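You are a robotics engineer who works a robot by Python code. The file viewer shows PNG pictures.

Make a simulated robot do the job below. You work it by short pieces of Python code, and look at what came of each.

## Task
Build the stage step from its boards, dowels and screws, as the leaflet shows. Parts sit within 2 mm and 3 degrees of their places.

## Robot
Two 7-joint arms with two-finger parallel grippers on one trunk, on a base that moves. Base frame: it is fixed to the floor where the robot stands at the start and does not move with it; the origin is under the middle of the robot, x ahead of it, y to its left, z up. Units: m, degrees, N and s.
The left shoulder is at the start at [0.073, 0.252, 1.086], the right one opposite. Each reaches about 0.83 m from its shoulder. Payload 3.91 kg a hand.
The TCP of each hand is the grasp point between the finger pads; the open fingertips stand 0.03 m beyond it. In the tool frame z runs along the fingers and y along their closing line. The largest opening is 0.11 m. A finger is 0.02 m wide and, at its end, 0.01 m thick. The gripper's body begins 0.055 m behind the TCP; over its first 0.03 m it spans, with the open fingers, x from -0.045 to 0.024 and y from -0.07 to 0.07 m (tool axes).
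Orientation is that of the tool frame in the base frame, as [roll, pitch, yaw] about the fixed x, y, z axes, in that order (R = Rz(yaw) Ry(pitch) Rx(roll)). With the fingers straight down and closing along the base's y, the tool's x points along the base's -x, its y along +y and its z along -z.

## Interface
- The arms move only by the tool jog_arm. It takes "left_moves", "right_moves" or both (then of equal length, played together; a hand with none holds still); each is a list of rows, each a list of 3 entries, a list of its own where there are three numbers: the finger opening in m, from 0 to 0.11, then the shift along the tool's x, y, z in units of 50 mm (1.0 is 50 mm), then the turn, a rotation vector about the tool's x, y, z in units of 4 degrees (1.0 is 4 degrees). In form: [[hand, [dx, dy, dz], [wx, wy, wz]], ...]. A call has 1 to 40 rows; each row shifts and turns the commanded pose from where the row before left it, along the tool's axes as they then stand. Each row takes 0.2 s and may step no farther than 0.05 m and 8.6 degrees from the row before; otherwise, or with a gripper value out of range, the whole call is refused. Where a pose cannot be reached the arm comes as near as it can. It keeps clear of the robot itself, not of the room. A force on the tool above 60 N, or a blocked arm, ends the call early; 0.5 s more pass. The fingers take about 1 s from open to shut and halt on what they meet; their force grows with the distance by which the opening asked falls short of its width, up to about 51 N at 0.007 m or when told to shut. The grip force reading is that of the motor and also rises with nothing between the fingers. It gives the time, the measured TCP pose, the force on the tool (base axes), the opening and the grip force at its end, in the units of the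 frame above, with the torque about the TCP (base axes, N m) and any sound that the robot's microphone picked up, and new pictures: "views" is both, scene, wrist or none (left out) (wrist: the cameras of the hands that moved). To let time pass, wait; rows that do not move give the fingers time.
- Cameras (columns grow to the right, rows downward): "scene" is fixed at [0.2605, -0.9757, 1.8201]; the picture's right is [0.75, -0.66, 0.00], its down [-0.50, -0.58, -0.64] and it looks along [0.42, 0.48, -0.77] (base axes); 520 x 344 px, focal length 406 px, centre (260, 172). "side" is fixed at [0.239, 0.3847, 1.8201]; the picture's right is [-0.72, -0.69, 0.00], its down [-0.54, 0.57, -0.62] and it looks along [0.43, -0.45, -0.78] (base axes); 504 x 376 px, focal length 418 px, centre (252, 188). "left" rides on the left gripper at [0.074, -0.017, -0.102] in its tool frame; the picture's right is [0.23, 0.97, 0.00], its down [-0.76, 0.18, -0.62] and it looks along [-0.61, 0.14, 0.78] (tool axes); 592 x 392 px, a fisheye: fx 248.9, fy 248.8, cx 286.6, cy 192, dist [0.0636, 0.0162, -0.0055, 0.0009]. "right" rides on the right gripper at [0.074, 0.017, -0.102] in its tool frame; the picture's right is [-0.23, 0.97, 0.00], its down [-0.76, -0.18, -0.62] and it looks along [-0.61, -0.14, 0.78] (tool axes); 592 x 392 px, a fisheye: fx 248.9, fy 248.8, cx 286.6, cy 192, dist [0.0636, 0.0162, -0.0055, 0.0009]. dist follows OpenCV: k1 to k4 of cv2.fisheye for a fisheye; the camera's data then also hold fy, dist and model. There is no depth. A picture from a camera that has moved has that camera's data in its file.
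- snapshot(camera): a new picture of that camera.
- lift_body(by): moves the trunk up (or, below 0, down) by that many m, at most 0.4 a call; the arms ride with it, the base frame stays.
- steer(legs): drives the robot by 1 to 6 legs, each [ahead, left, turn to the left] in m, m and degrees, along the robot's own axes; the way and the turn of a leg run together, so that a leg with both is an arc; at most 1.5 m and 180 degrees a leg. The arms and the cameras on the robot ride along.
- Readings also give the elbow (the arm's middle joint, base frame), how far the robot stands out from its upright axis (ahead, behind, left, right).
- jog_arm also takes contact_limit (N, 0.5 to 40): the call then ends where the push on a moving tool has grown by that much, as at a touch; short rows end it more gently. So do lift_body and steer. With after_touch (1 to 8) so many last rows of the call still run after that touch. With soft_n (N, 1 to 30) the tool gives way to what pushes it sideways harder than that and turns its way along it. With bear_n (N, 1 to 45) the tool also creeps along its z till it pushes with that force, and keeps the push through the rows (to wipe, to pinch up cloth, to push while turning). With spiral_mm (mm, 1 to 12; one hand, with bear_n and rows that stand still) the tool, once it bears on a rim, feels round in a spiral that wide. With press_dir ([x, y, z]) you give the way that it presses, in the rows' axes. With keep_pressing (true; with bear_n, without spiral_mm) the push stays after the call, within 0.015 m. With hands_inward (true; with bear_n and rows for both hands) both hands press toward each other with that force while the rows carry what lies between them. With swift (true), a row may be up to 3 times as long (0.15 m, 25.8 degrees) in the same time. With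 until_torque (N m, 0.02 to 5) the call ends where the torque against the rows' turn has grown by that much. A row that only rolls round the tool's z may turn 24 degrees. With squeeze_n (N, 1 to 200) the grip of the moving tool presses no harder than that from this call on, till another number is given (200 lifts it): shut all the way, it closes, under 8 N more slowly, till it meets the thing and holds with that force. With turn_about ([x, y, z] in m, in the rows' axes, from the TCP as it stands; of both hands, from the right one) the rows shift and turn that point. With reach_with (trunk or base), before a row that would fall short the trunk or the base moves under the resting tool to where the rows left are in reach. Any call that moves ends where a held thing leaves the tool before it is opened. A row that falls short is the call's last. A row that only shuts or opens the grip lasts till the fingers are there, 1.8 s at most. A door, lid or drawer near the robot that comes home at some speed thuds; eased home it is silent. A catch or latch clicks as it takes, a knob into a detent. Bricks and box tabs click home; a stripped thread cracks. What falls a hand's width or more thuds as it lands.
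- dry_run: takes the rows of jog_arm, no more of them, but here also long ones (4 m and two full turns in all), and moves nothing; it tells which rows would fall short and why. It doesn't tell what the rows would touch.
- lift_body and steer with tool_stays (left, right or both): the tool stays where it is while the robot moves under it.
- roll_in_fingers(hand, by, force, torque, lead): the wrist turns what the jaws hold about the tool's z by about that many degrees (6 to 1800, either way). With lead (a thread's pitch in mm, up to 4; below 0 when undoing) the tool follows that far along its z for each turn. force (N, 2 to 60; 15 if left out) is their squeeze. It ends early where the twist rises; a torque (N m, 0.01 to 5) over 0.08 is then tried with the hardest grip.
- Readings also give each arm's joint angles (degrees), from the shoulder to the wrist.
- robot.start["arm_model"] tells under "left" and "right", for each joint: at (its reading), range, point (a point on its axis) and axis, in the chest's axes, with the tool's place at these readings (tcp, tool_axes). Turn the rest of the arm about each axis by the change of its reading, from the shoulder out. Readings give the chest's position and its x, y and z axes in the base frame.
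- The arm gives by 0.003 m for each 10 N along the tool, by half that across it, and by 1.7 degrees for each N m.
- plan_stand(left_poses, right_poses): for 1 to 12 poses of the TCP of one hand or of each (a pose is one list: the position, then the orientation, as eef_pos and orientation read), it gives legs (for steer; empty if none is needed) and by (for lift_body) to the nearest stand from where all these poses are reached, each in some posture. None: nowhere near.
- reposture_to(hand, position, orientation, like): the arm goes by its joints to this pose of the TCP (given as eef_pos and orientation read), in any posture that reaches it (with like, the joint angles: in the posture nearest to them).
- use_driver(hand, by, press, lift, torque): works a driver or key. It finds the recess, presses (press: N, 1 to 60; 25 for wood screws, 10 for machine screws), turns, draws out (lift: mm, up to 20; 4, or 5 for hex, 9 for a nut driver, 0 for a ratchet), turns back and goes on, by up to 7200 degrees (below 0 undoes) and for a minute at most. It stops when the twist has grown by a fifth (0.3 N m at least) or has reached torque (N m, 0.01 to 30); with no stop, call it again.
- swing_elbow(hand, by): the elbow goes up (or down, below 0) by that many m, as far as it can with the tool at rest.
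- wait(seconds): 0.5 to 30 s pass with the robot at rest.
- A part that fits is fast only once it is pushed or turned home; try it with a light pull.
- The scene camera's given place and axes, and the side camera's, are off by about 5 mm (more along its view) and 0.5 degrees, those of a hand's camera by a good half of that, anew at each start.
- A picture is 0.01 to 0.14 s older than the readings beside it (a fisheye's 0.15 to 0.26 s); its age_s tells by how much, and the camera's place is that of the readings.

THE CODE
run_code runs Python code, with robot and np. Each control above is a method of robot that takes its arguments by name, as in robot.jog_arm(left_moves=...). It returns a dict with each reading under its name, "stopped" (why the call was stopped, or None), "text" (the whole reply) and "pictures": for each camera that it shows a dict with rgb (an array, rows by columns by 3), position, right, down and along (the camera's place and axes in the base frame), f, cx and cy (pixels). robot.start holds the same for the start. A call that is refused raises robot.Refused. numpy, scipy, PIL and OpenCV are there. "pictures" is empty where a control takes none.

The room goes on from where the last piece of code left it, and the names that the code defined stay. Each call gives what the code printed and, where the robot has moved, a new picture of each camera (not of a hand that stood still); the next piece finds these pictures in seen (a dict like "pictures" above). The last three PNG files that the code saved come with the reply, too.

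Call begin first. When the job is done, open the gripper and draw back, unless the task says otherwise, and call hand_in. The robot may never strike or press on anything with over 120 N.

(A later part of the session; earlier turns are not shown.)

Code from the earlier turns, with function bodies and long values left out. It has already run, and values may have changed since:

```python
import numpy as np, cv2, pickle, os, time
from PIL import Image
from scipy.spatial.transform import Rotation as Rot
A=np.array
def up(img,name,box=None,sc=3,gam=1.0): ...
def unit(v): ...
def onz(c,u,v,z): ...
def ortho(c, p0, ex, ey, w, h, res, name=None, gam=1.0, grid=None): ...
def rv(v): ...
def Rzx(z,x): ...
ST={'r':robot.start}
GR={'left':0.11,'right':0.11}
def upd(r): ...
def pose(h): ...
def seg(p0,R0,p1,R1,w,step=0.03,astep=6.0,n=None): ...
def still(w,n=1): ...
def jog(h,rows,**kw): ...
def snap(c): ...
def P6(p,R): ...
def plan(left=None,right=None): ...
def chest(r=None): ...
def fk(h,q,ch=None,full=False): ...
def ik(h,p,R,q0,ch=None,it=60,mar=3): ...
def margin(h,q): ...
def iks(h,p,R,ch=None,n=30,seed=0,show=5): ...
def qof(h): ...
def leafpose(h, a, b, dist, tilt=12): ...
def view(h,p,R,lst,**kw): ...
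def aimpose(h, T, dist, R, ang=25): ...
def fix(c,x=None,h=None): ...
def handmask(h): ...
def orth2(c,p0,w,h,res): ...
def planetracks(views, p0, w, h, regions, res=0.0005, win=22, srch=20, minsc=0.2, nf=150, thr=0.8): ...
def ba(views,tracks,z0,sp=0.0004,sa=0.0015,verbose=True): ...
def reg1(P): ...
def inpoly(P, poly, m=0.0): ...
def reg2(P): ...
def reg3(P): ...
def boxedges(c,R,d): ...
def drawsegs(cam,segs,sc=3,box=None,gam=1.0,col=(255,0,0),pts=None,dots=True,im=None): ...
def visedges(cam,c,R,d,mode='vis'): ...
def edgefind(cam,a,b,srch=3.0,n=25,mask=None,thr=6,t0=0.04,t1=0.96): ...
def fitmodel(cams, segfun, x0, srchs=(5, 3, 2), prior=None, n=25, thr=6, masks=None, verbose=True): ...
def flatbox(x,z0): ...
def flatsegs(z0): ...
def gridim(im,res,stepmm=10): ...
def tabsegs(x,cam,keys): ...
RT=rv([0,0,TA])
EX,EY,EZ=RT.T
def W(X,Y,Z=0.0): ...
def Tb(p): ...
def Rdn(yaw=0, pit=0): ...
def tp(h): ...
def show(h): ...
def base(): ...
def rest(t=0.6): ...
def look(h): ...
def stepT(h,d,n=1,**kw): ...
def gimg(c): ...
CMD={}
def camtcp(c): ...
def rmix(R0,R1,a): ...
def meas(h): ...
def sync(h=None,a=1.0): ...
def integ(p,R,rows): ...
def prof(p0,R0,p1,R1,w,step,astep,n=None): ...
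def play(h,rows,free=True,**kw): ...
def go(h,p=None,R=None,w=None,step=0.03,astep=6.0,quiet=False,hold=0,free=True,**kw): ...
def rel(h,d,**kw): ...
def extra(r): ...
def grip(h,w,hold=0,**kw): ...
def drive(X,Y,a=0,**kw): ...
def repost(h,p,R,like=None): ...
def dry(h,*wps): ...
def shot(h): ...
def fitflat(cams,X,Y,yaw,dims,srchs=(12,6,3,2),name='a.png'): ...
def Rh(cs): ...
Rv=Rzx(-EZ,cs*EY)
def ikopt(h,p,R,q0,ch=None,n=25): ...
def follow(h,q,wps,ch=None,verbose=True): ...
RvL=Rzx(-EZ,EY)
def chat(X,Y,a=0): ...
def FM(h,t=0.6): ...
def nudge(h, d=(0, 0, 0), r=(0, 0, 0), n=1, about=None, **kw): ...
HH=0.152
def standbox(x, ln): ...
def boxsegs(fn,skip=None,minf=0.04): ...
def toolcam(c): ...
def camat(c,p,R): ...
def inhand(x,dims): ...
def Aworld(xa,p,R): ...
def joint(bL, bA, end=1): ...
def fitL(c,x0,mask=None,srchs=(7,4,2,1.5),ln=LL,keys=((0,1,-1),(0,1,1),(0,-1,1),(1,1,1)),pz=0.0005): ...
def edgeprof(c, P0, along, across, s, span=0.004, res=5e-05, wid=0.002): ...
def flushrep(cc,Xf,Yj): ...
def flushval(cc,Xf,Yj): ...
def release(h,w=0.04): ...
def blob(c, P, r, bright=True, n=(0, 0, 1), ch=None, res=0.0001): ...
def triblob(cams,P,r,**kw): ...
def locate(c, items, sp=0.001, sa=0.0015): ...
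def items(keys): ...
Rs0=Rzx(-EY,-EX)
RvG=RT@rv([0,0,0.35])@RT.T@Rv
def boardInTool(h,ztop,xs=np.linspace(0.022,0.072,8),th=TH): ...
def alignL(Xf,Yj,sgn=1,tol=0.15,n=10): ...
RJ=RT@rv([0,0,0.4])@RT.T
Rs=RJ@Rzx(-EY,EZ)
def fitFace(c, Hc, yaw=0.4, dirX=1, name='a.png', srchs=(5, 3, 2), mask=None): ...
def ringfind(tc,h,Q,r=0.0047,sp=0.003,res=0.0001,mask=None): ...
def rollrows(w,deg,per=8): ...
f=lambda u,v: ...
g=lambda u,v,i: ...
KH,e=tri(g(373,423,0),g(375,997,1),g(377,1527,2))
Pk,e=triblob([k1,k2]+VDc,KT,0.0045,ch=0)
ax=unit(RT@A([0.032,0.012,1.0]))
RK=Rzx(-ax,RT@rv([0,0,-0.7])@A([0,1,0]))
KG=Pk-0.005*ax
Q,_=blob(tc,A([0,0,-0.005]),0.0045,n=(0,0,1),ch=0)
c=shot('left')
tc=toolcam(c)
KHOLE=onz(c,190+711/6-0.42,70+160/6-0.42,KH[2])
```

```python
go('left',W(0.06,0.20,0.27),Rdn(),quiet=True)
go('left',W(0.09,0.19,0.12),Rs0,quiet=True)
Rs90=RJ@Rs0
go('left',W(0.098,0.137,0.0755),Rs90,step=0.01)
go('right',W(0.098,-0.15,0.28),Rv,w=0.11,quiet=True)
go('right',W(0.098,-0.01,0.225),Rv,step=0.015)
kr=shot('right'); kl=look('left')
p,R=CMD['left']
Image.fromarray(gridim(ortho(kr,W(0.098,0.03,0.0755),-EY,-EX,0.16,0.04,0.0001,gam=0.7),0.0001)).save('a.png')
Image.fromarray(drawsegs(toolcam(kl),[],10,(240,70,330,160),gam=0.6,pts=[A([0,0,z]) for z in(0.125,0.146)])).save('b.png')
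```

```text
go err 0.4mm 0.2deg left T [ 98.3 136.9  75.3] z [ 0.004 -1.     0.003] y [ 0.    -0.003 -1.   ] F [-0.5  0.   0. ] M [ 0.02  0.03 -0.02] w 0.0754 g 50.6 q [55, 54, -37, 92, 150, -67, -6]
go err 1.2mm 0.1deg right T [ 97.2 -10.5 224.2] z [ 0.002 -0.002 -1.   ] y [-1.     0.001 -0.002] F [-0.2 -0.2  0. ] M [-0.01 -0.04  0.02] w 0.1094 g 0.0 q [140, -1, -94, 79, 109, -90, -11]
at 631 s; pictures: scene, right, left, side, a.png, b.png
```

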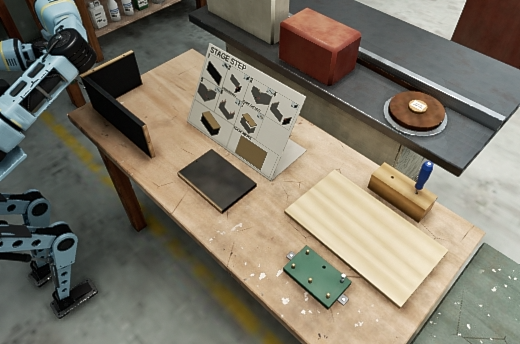

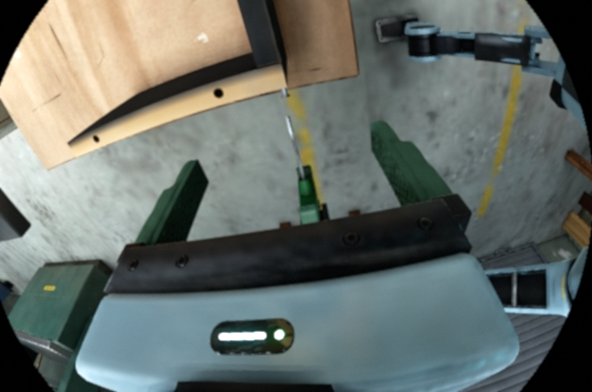

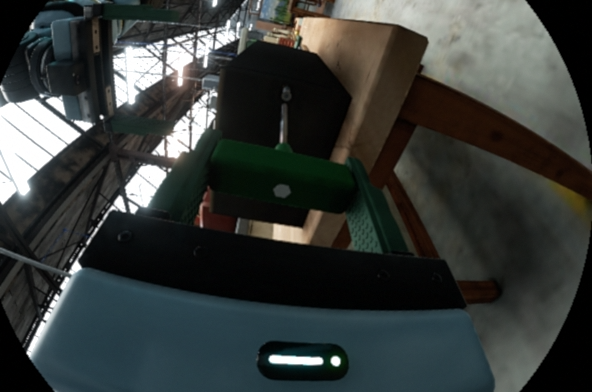

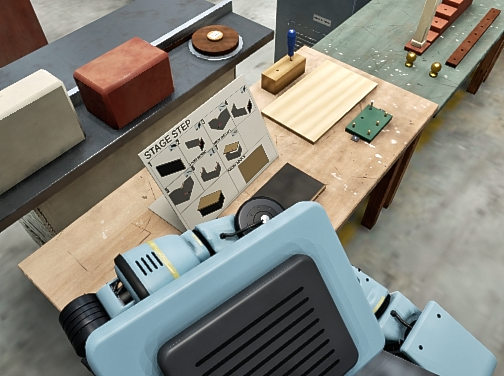

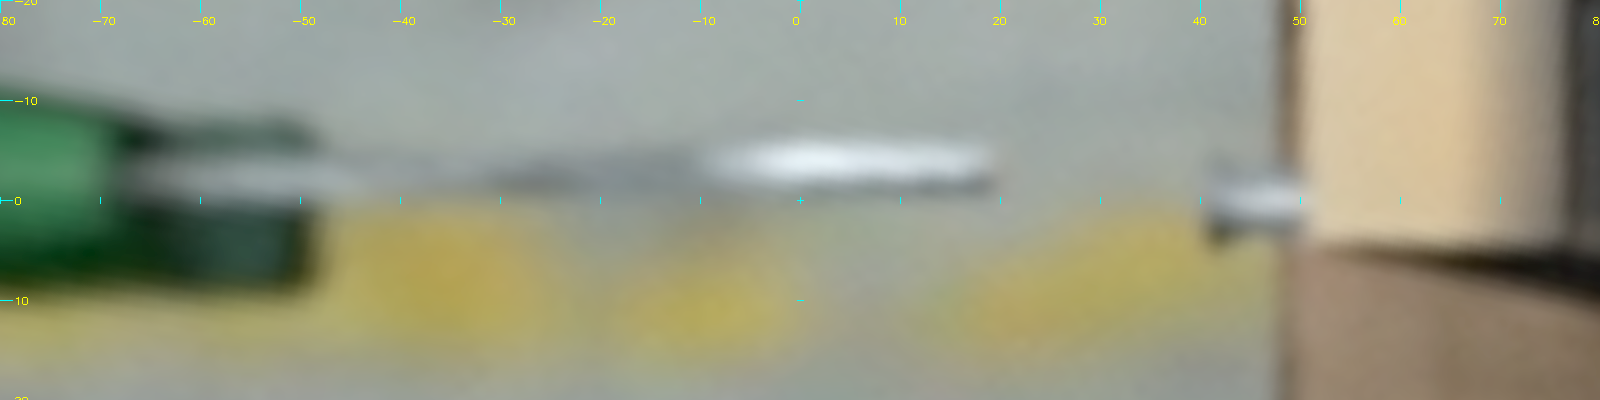

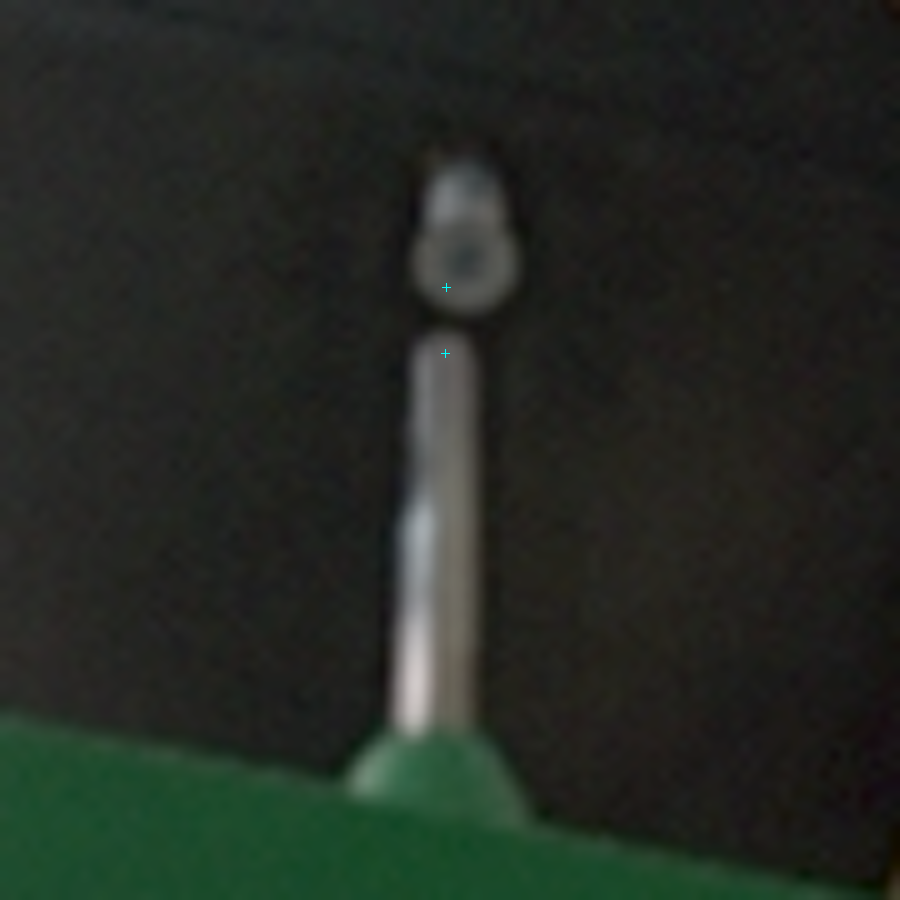

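```python
go('right',W(0.098,-0.20,0.24),RvG,w=0.04,quiet=True)
go('right',W(0.098,-0.215,0.124),RvG,step=0.008,contact_limit=2.5)
for i in range(3):
    c,a,b=boardInTool('right',0.124-HH); e=(np.median(a)+np.median(b))/2+0.1; sl=np.polyfit(np.linspace(22,72,8),a,1)[0]; print(e,np.degrees(sl))
    if abs(e)<0.3: break
    nudge('right',(-e,0,0))
grip('right',0.022); jog('right',still(0.018,2)+still(0.014,2)); grip('right',0.0,hold=2)
c,a,b=boardInTool('right',0.124-HH); print(FM('right'))
kl=look('left'); Image.fromarray(drawsegs(toolcam(kl),[],10,(240,70,330,160),gam=0.6,pts=[A([0,0,z]) for z in(0.125,0.146)])).save('b.png')
```

```text
go err 2.6mm 0.1deg right T [ 100.5 -214.3  124.1] z [ 0.002  0.    -1.   ] y [-1.    -0.008 -0.002] F [ 0.7 -0.3  0.4] M [ 0.03  0.01 -0.01] w 0.0405 g 0.1 q [131, 33, -102, 109, 96, -82, -16]
edges [0.42 0.38 0.45 0.52 0.57 0.49 0.62 0.65] [1.87 2.14 1.58 1.74 1.78 1.82 1.87 1.9 ]
1.2750000000000001 0.28456903824830904
edges [-0.94 -0.88 -0.87 -0.8  -0.71 -0.73 -0.68 -0.58] [ 0.81 -3.29  0.33  0.48  0.51  0.57  0.6   0.65]
-0.012499999999999983 0.38483665239620257
right T [  98.2 -214.4  124.2] z [ 0.002  0.    -1.   ] y [-1.    -0.008 -0.002] F [ 0.2 -0.   0.4] M [0.   0.04 0.03] w 0.0225 g 0.0 q [131, 33, -102, 109, 96, -82, -16]
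right T [  98.2 -214.4  124.2] z [ 0.    -0.003 -1.   ] y [-1.    -0.004  0.   ] F [-0.2 -0.1  0.3] M [ 0.    0.   -0.04] w 0.0179 g 50.7 q [131, 33, -102, 109, 96, -82, -16]
edges [-0.92 -0.93 -0.88 -0.93 -0.85 -0.9  -0.86 -0.83] [0.08 0.23 0.35 0.33 0.35 0.4  0.4  0.45]
(array([ 0.0506,  0.6982, -0.3   ]), array([0.0014, 0.0199, 0.    ]))
at 644 s; pictures: scene, right, side, b.png
```

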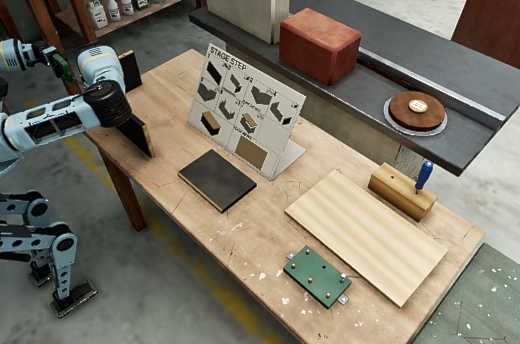

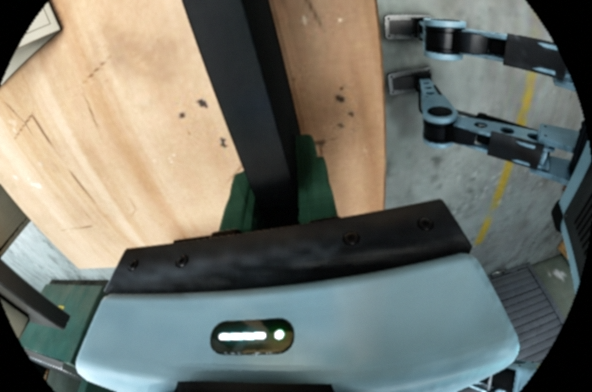

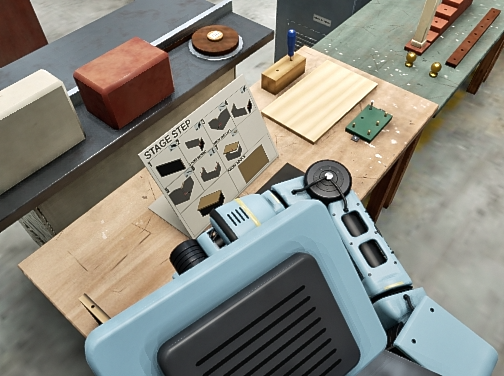

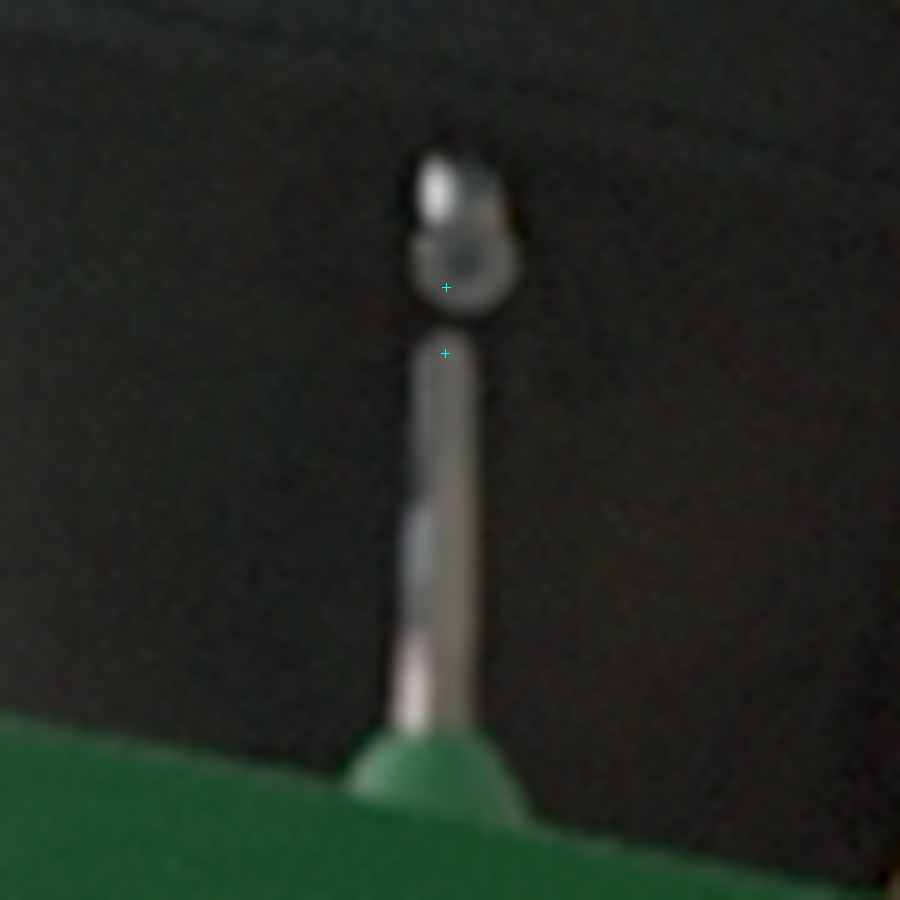

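```python
r=jog('right',still(0.0,8),bear_n=12,keep_pressing=True); extra(r); show('right')
nudge('left',(-3.0,-15,-1.8),n=5)
def headfind(c,z,r=0.005):
    tc=toolcam(c); Q,s_=blob(tc,A([0,0,z]),r,n=(0,0,1)); return Q
kl=shot('left'); ims=[drawsegs(toolcam(kl),[],10,(250,75,320,145),gam=0.6,pts=[A([0,0,z]) for z in(0.126,0.133)])]
play('left',rollrows(0.0,-90,10)); kl2=shot('left'); ims.append(drawsegs(toolcam(kl2),[],10,(250,75,320,145),gam=0.6,pts=[A([0,0,z]) for z in(0.126,0.133)]))
Image.fromarray(np.hstack(ims)).save('a.png'); show('left'); show('right')
```

```text
right T [  98.2 -214.3  124.2] z [ 0.    -0.003 -1.   ] y [-1.    -0.004  0.   ] F [-0.9 -1.7 10.5] M [-0.04  0.1  -0.01] w 0.0179 g 51.1 q [131, 33, -101, 109, 96, -82, -16]
left T [ 95.3 121.   74.8] z [ 0.004 -1.     0.004] y [-1.    -0.004 -0.004] F [-0.3  0.2 -0.8] M [0.   0.01 0.  ] w 0.0754 g 49.7 q [54, 52, -36, 94, 147, -66, 85]
right T [  98.2 -214.3  124.2] z [ 0.    -0.003 -1.   ] y [-1.    -0.004  0.   ] F [-0.9 -2.6 13.5] M [-0.05  0.15 -0.02] w 0.0179 g 50.9 q [131, 33, -101, 109, 97, -82, -16]
at 650 s; pictures: scene, left, side, a.png
```

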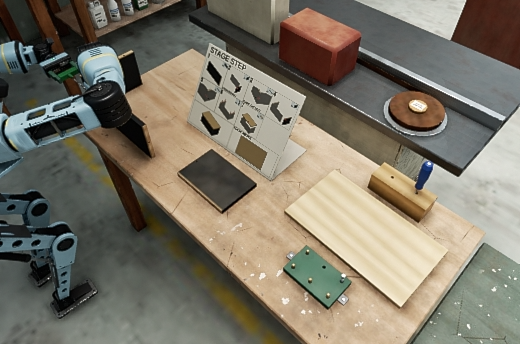

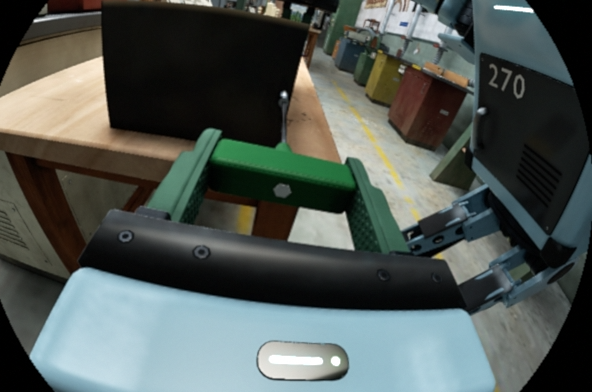

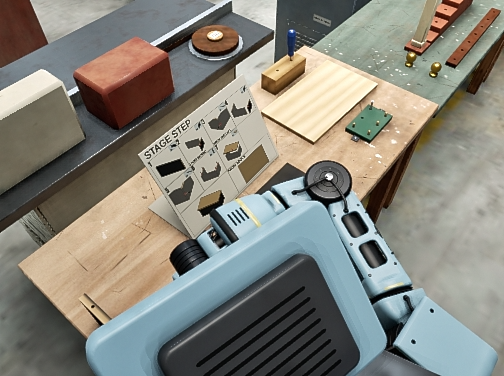

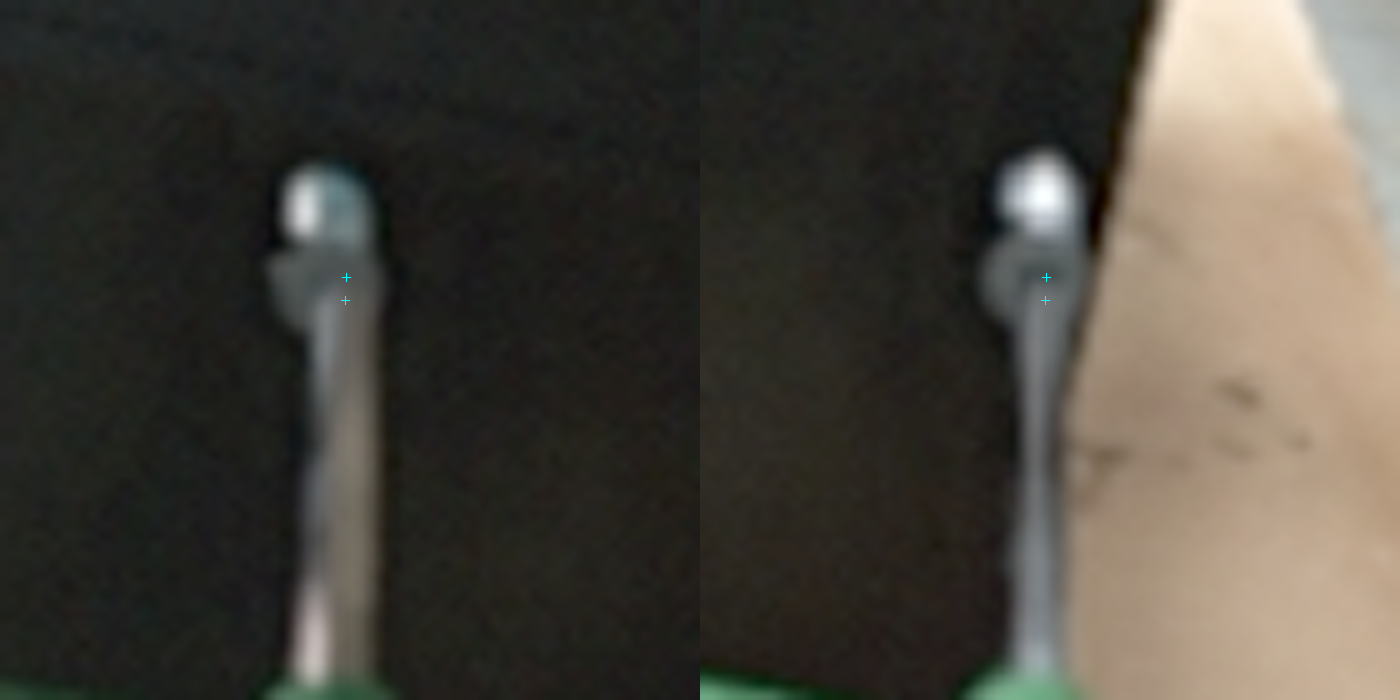

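```python
nudge('left',(0.7,0,0.7))
kl2=shot('left'); ims=[drawsegs(toolcam(kl2),[],10,(250,75,320,145),gam=0.6,pts=[A([0,0,z]) for z in(0.126,0.133)])]
t0=ST['r']['clock']
r=upd(robot.use_driver(hand='left',by=360,press=18,lift=5,torque=1.5)); extra(r); print(r['clock']-t0); rest(); sync('left'); show('left'); show('right')
kl=look('left'); ims.append(drawsegs(toolcam(kl),[],10,(250,75,320,145),gam=0.6,pts=[A([0,0,z]) for z in(0.126,0.133)]))
Image.fromarray(np.hstack(ims)).save('a.png')
```

```text
> turned: 358.0
38.10000000000002
left T [ 96.6 106.6  73.5] z [ 0.007 -1.     0.015] y [ 0.613 -0.008 -0.79 ] F [ 0.7 -1.1 -1.1] M [0.   0.02 0.1 ] w 0.0754 g 50.8 q [43, 25, -1, 94, 116, -86, -22]
right T [  98.  -215.4  124.4] z [ 0.003  0.002 -1.   ] y [-1.    -0.004 -0.003] F [ 0.2 -5.4 12.8] M [-0.03  0.04  0.  ] w 0.0179 g 50.7 q [131, 33, -101, 109, 96, -82, -16]
at 690 s; pictures: scene, left, side, a.png
```

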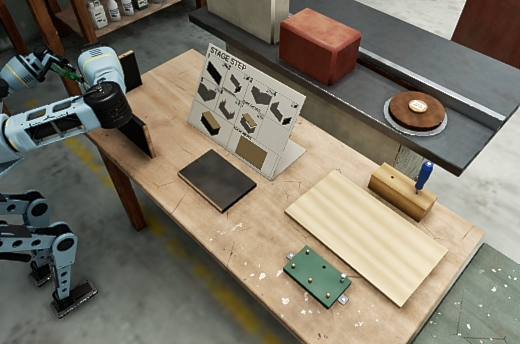

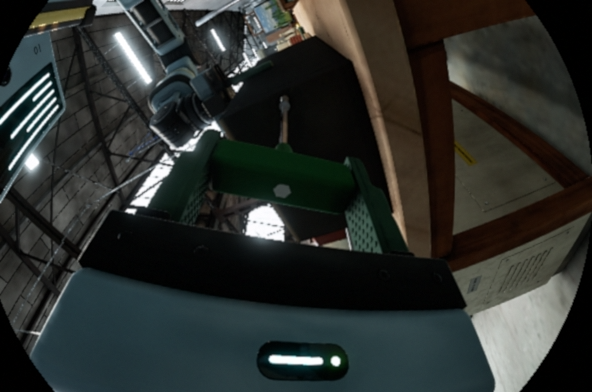

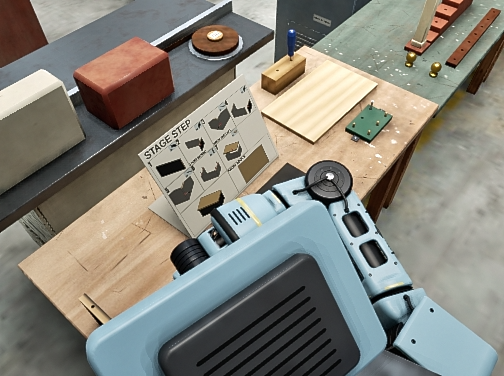

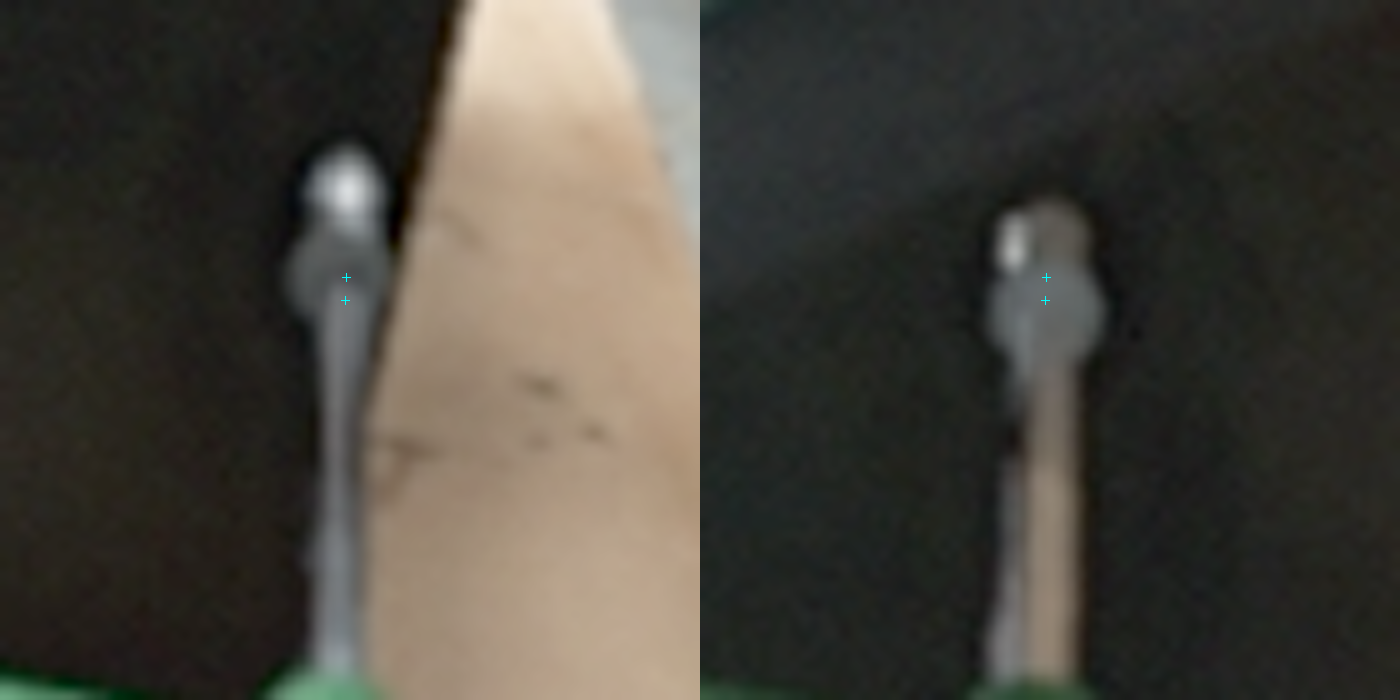

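```python
TIP=0.126
def straighten(axis):
    p,R=CMD['left']; z=R[:,2]; v=np.cross(z,axis); R2=Rot.from_rotvec(v).as_matrix()@R; tip=p+z*TIP
    return go('left',tip-R2[:,2]*TIP,R2,step=0.001,astep=0.4,free=False,quiet=True)
def drivecall(by,press=18,torque=1.5):
    t0=ST['r']['clock']; r=upd(robot.use_driver(hand='left',by=by,press=press,lift=5,torque=torque)); print('stopped:',r['stopped']); extra(r); print('took',r['clock']-t0); rest(); sync('left'); show('left'); show('right'); return r
AXS=Rs[:,2]
straighten(AXS); show('left')
r=drivecall(1440)
kl=look('left'); Image.fromarray(drawsegs(toolcam(kl),[],6,(220,50,350,160),gam=0.5,pts=[A([0,0,z]) for z in(0.126,0.133)])).save('a.png')
```

```text
left T [ 95.7 108.   76. ] z [ 0.012 -1.    -0.001] y [ 0.613  0.009 -0.79 ] F [ 2.4 -0.4 -0.8] M [0.  0.  0.2] w 0.0754 g 50.2 q [43, 26, -1, 95, 115, -86, -22]
stopped: None
  > turned: 729.0
took 58.19999999999993
left T [ 96.7 107.3  73.6] z [-0.001 -1.     0.003] y [0.391 0.002 0.92 ] F [-0.5 -0.1 -1.1] M [ 0.03 -0.   -0.02] w 0.0754 g 50.1 q [44, 15, 9, 94, 106, -97, -137]
right T [  98.1 -215.2  124.3] z [ 0.003  0.004 -1.   ] y [-1.    -0.004 -0.003] F [ 0.2 -3.7 12.7] M [0.06 0.09 0.  ] w 0.0179 g 50.8 q [131, 33, -101, 109, 96, -82, -16]
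at 750 s; pictures: scene, left, side, a.png
```

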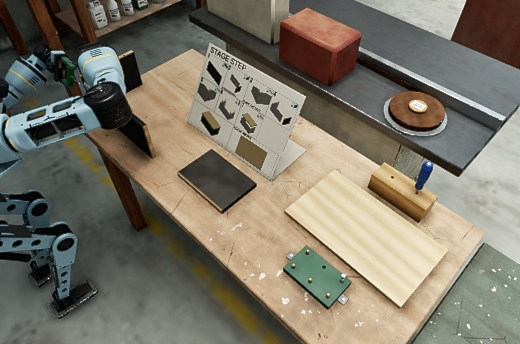

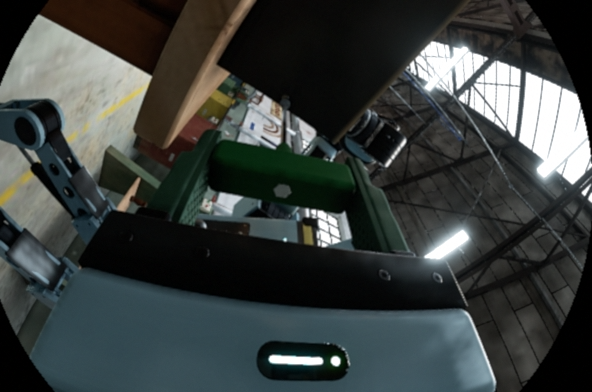

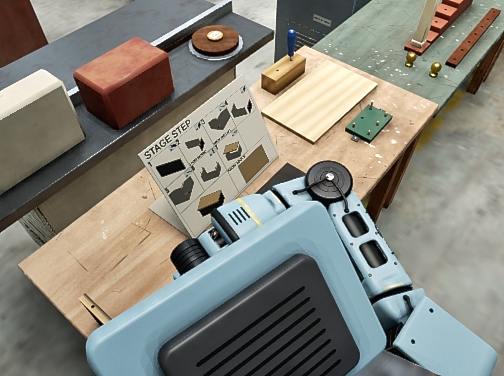

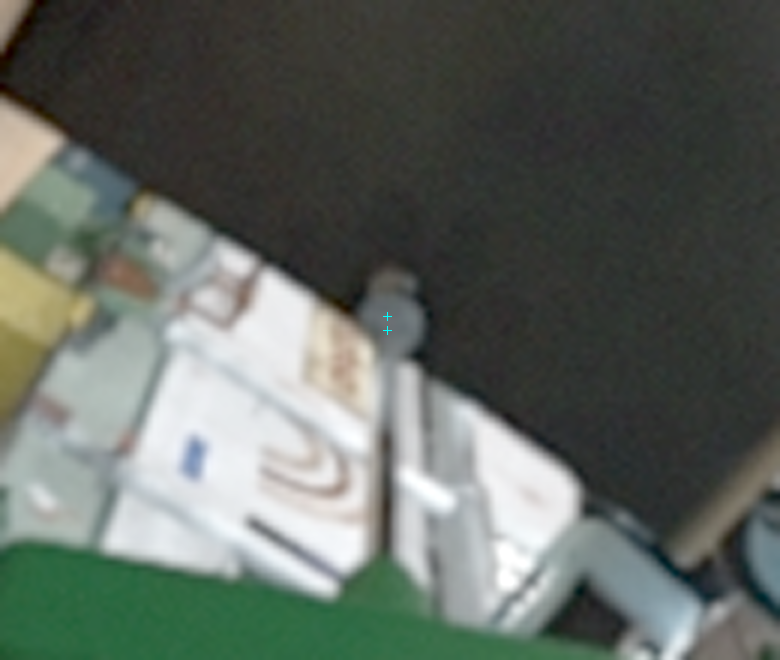

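```python
print(Tb(ST['r']['left_elbow']))
r=drivecall(1440)
kl=look('left'); Image.fromarray(drawsegs(toolcam(kl),[],6,(220,50,350,160),gam=0.5,pts=[A([0,0,z]) for z in(0.126,0.133)])).save('a.png')
```

```text
[-0.1973  0.2511  0.001 ]
stopped: None
  > turned: 360.0
took 46.200000000000045
left T [ 96.8 104.4  75.7] z [ 0.004 -1.    -0.006] y [ 0.371 -0.005  0.928] F [-0.  -0.4 -0.3] M [0.   0.01 0.01] w 0.0754 g 49.7 q [44, 15, 8, 95, 105, -96, -138]
right T [  98.1 -215.9  123.5] z [ 0.003  0.002 -1.   ] y [-1.    -0.003 -0.003] F [ 1.2 -4.  12. ] M [ 0.03  0.06 -0.02] w 0.0179 g 51.3 q [131, 33, -101, 109, 96, -83, -16]
at 797 s; pictures: scene, side, a.png
```

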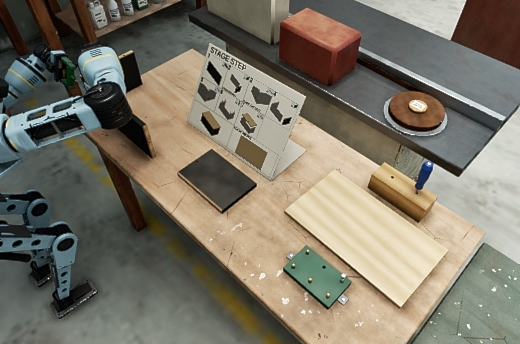

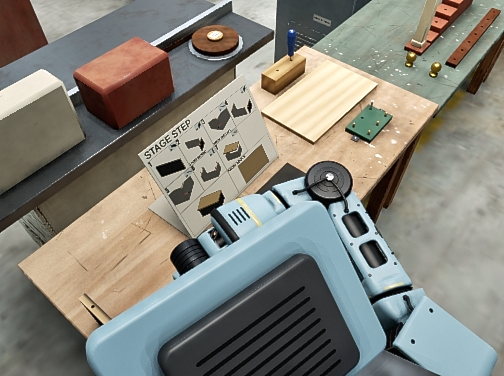

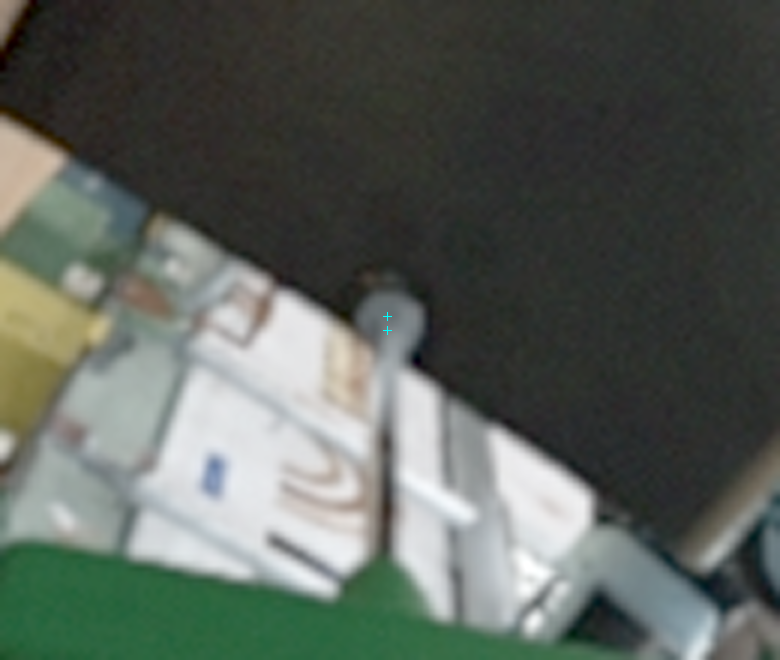

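```python
for i in range(3):
    r=drivecall(720 if tp('left')[1]>0.099 else 360)
    if r['stopped'] or tp('left')[1]<0.096 or len([l for l in r['text'].split('\n') if 'amiss' in l]): break
kl=look('left'); Image.fromarray(drawsegs(toolcam(kl),[],6,(220,50,350,160),gam=0.5,pts=[A([0,0,z]) for z in(0.126,0.133)])).save('a.png')
```

```text
stopped: None
  > turned: 717.0
took 53.80000000000007
left T [97.5 93.4 74.2] z [ 0.017 -1.    -0.006] y [0.421 0.001 0.907] F [ 1.1  0.4 -1.9] M [0.09 0.   0.11] w 0.0754 g 49.6 q [43, 15, 6, 97, 105, -93, -135]
right T [  98.4 -215.8  123.4] z [ 0.007  0.002 -1.   ] y [-1.    -0.001 -0.007] F [ 1.2 -6.2 13.2] M [ 0.11 -0.07  0.01] w 0.0179 g 51.1 q [131, 34, -100, 109, 96, -83, -16]
at 851 s; pictures: scene, left, side, a.png
```

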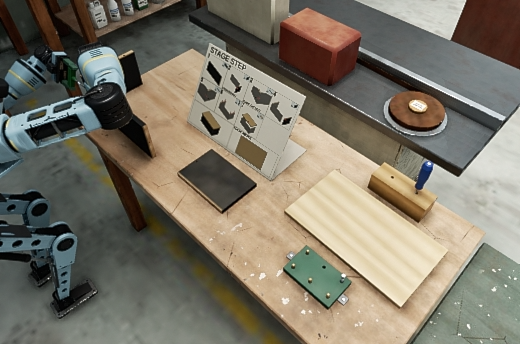

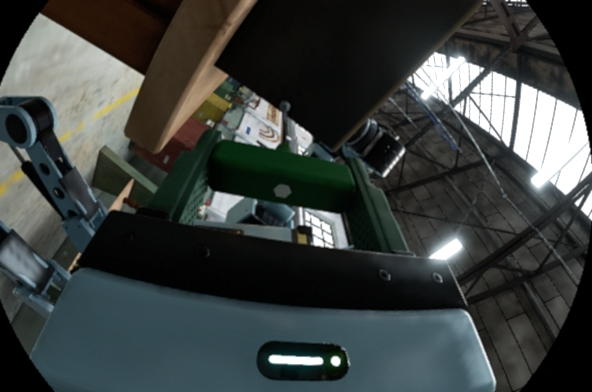

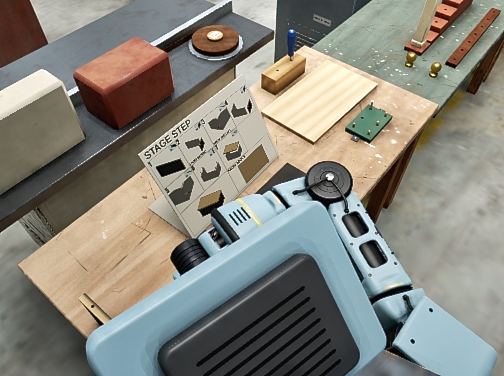

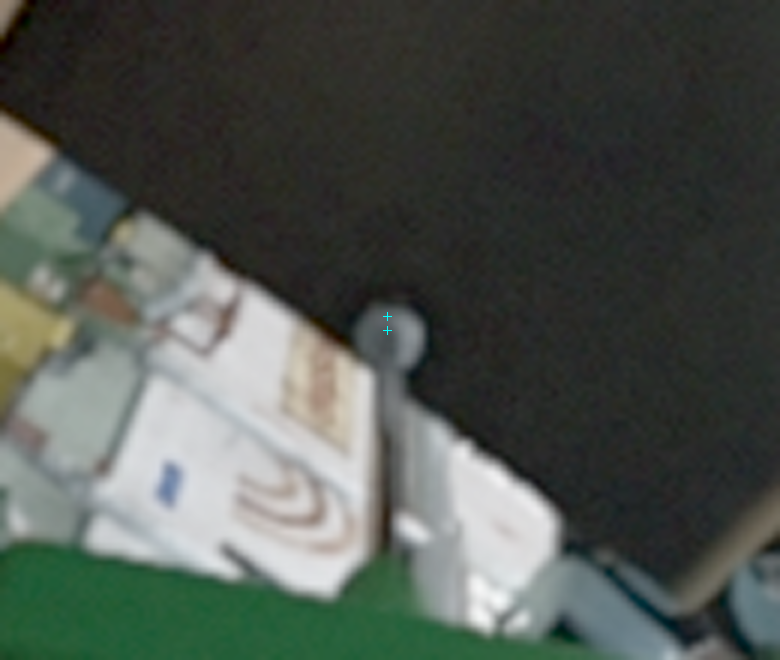

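```python
p,R=CMD['left']; go('left',p-R[:,2]*0.009,R,step=0.002,free=False,contact_limit=8)
def rollto(Rt):
    p,R=CMD['left']; q7=qof('left')[6]; a=np.degrees(np.arctan2(Rt[:,0]@R[:,1],Rt[:,0]@R[:,0]))
    a=min([a-360,a,a+360],key=lambda x:abs(q7-x)); play('left',rollrows(GR['left'],a,14)); 
rollto(Rs90); k90=shot('left')
rollto(Rs); k0=shot('left'); show('left')
mK=np.ones((392,592),np.uint8); mK[125:,190:]=0; mK[200:]=0; mK[98:125,275:296]=0
h,Q=fitFace(k0,W(0.0972,-0.0405,0.076),mask=mK); print(h*1000,RT.T@camtcp(k0)[1]@Q)
up(k90,'b.png',(190,20,390,160),6,0.45)
```

```text
go err 0.3mm 0.6deg left T [ 96.7 101.7  74.8] z [ 0.009 -1.    -0.002] y [0.426 0.002 0.905] F [-0.2 -0.5 -0.5] M [ 0.01 -0.03  0.01] w 0.0754 g 50.2 q [43, 16, 7, 95, 106, -94, -135]
left T [ 96.7 101.3  74. ] z [ 0.011 -1.    -0.003] y [-1.    -0.011  0.   ] F [-0.7 -1.   0.4] M [0.05 0.02 0.01] w 0.0754 g 50.1 q [48, 43, -23, 96, 134, -68, 95]
fit n 166 med 0.07 px
[(0, 42), (1, 80), (3, 38)] dx [-2.6676 -2.2941  0.2131  0.8352  1.1627 -0.8208]
[ -0.9216  -0.8283 142.7098] [[ 1.     -0.0078  0.0008]
 [ 0.0078  1.      0.0012]
 [-0.0008 -0.0012  1.    ]]
at 858 s; pictures: scene, left, side, a.png, b.png
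```

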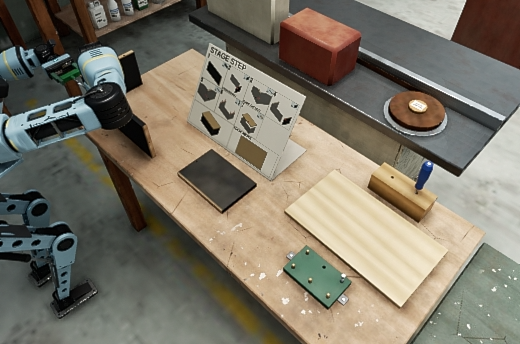

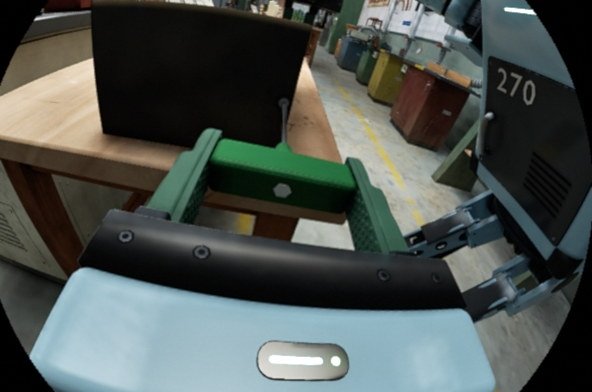

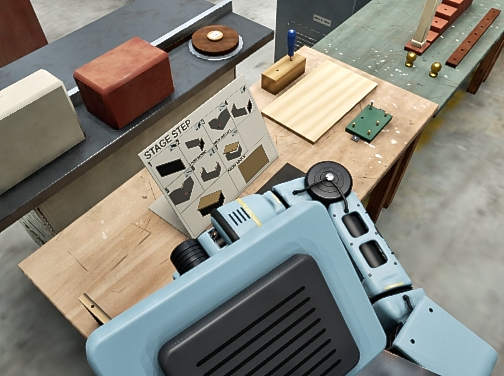

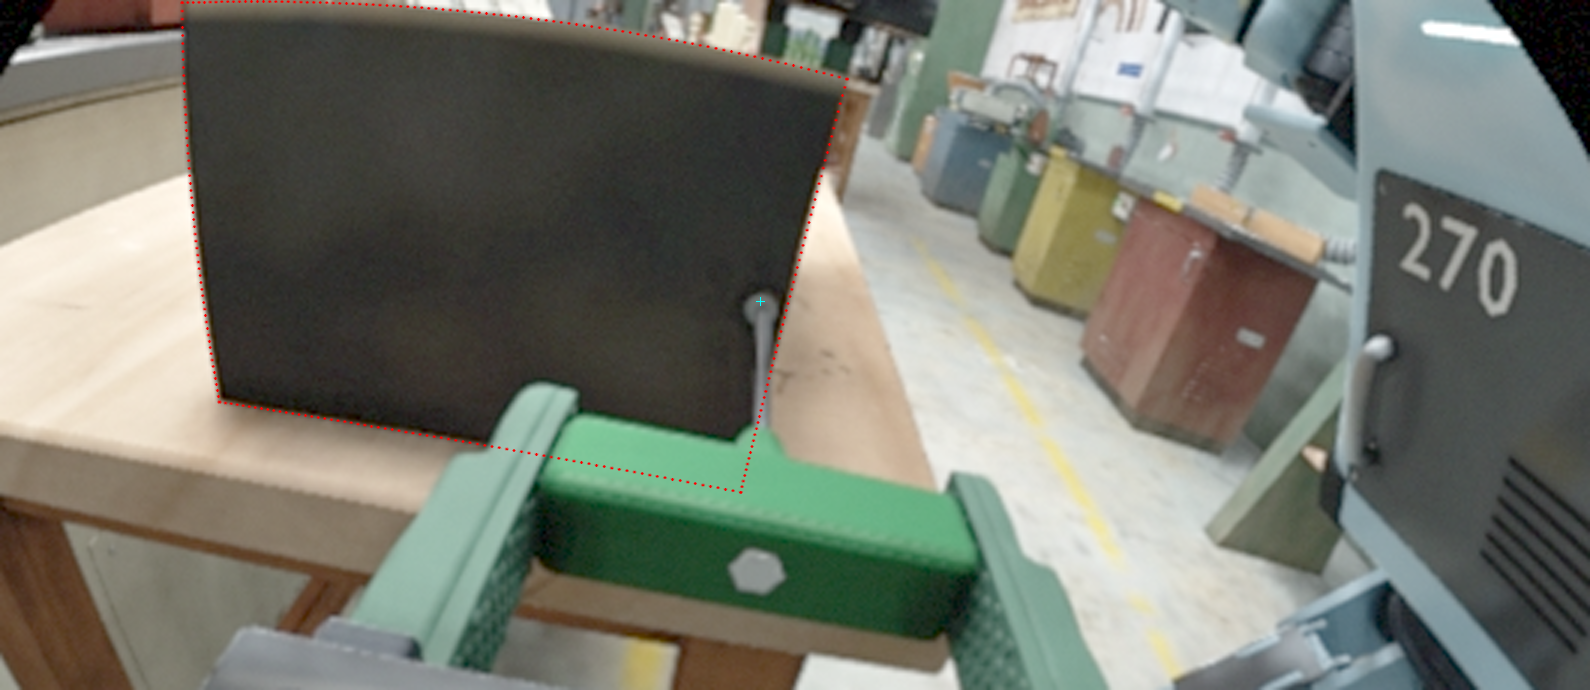

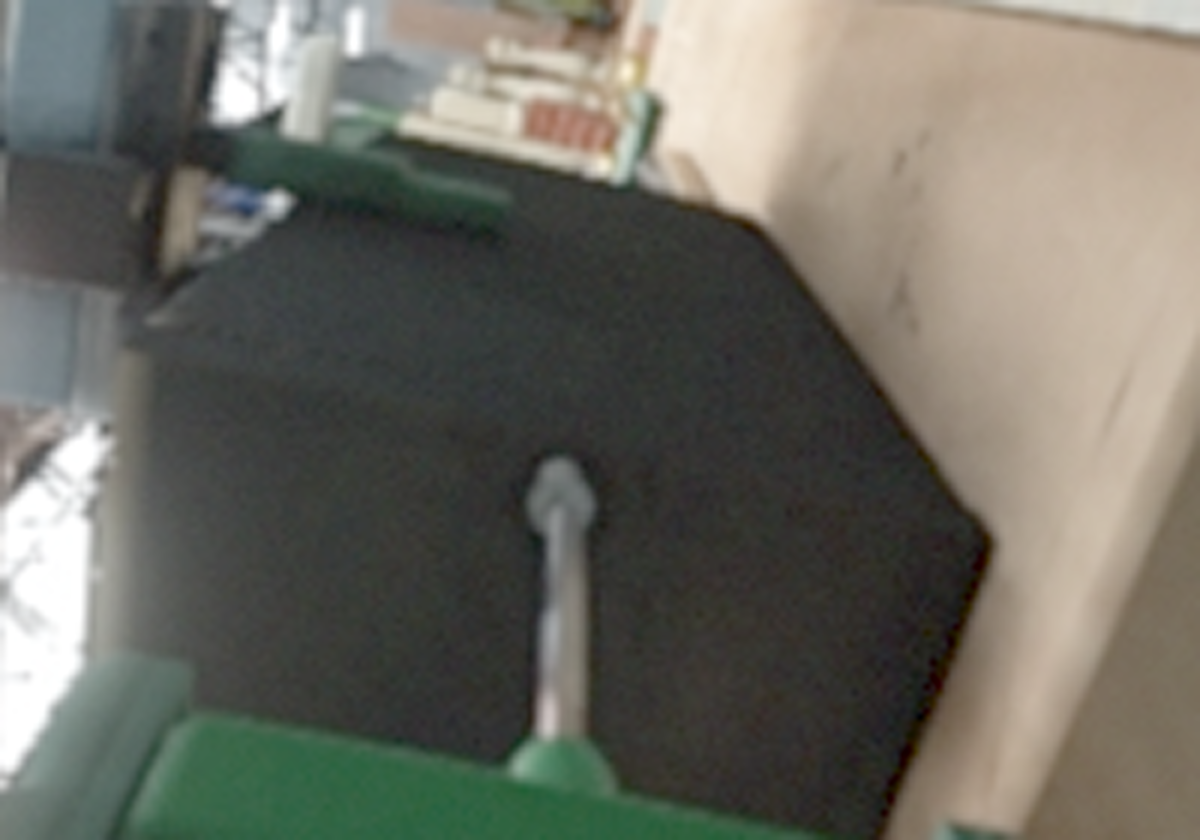

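```python
nudge('left',(0.5,-2,0))
for i in range(4):
    r=drivecall(720)
    ex_=[l for l in r['text'].split('\n') if not l.startswith(('clock','left','right','trunk','robot x','stands','chest','turned'))]
    if r['stopped'] or ex_ or tp('left')[1]<0.082: break
kl=look('left'); Image.fromarray(drawsegs(toolcam(kl),[],6,(220,50,350,160),gam=0.5,pts=[A([0,0,z]) for z in(0.126,0.133)])).save('a.png')
```

```text
stopped: None
  > turned: 717.0
took 52.30000000000007
left T [97.1 86.1 75.3] z [ 0.006 -1.    -0.002] y [1.    0.006 0.009] F [ 0.4  1.1 -1. ] M [0.12 0.13 0.09] w 0.0754 g 50.0 q [43, 18, 2, 96, 108, -90, -71]
right T [  98.2 -214.8  124. ] z [ 0.012  0.    -1.   ] y [-1.    -0.004 -0.012] F [ 1.2 -6.1 12.4] M [ 0.06 -0.12  0.04] w 0.0179 g 50.9 q [130, 34, -100, 109, 96, -83, -16]
stopped: the twist has grown
  > turned: 611.0
  > stopped: the twist has grown
took 55.10000000000002
left T [97.1 81.4 74.7] z [ 0.006 -1.     0.003] y [ 0.009 -0.003 -1.   ] F [-0.3  2.5 -1. ] M [ 0.09 -0.02  0.01] w 0.0754 g 49.6 q [44, 29, -9, 97, 118, -78, 14]
right T [  98.  -216.9  123.3] z [ 0.021 -0.002 -1.   ] y [-1.    -0.006 -0.021] F [ 0.8 -5.5 13.8] M [-0.67  0.18  0.05] w 0.0179 g 50.9 q [130, 34, -100, 110, 95, -83, -16]
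at 967 s; pictures: scene, left, side, a.png
```

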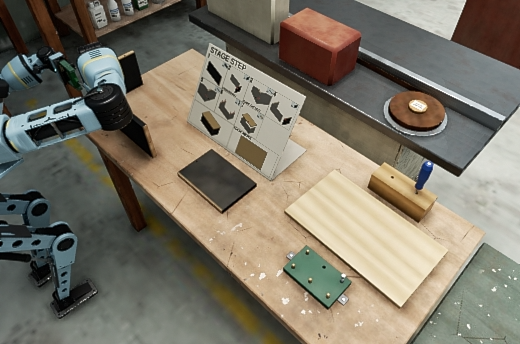

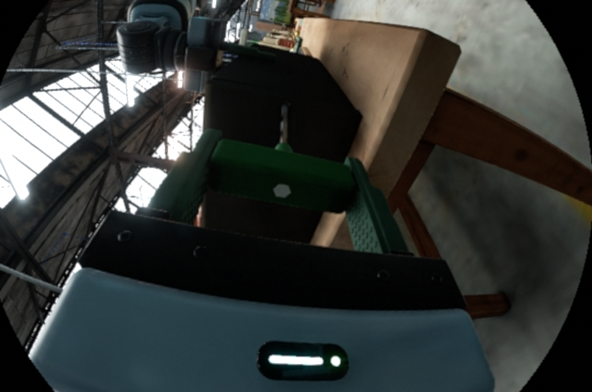

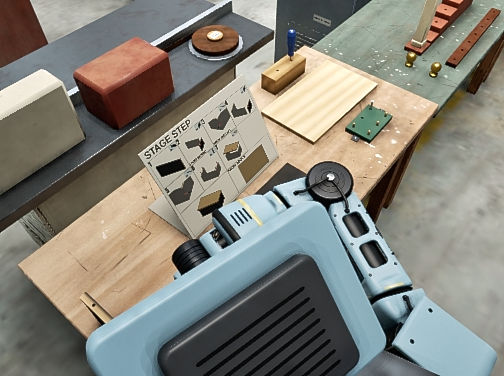

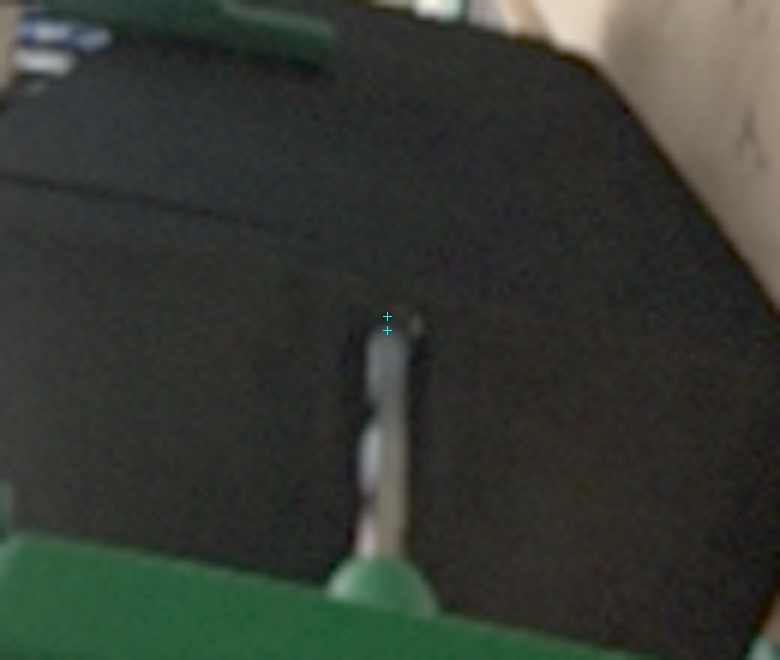

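```python
p,R=CMD['left']; go('left',p-R[:,2]*0.015,R,step=0.002,free=False,contact_limit=8)
k90=shot('left'); show('right')
rollto(Rs); go('left',W(0.097,0.11,0.076),Rs,step=0.005); k0=shot('left')
h,Q=fitFace(k0,W(0.0972,-0.0415,0.076),mask=mK); print(h*1000,RT.T@camtcp(k0)[1]@Q)
up(k90,'b.png',(190,20,390,160),6,0.45)
```

```text
go err 2.1mm 0.2deg left T [97.7 93.6 74.6] z [ 0.004 -1.     0.005] y [ 0.007 -0.005 -1.   ] F [-0.  -0.6 -1. ] M [ 0.06 -0.    0.  ] w 0.0754 g 50.1 q [44, 30, -8, 96, 119, -80, 14]
right T [  98.2 -216.6  123.2] z [ 0.023 -0.002 -1.   ] y [-1.    -0.006 -0.023] F [-0.1 -5.  11.7] M [ 0.06 -0.47  0.07] w 0.0179 g 51.3 q [130, 34, -100, 110, 95, -83, -16]
go err 1.1mm 0.2deg left T [ 97.1 108.9  76. ] z [ 0.01  -1.    -0.002] y [-1.   -0.01  0.  ] F [ 0.7 -0.3 -0.7] M [ 0.06 -0.03 -0.01] w 0.0754 g 50.2 q [47, 42, -20, 95, 133, -71, 96]
fit n 166 med 0.06 px
[(0, 42), (1, 80), (3, 38)] dx [-2.2999 -2.252   2.0111  0.3007  1.8278 -1.1963]
[ -2.9189  -1.9144 152.3115] [[ 1.     -0.0073  0.0012]
 [ 0.0073  1.      0.0018]
 [-0.0012 -0.0018  1.    ]]
at 974 s; pictures: scene, left, side, a.png, b.png
```

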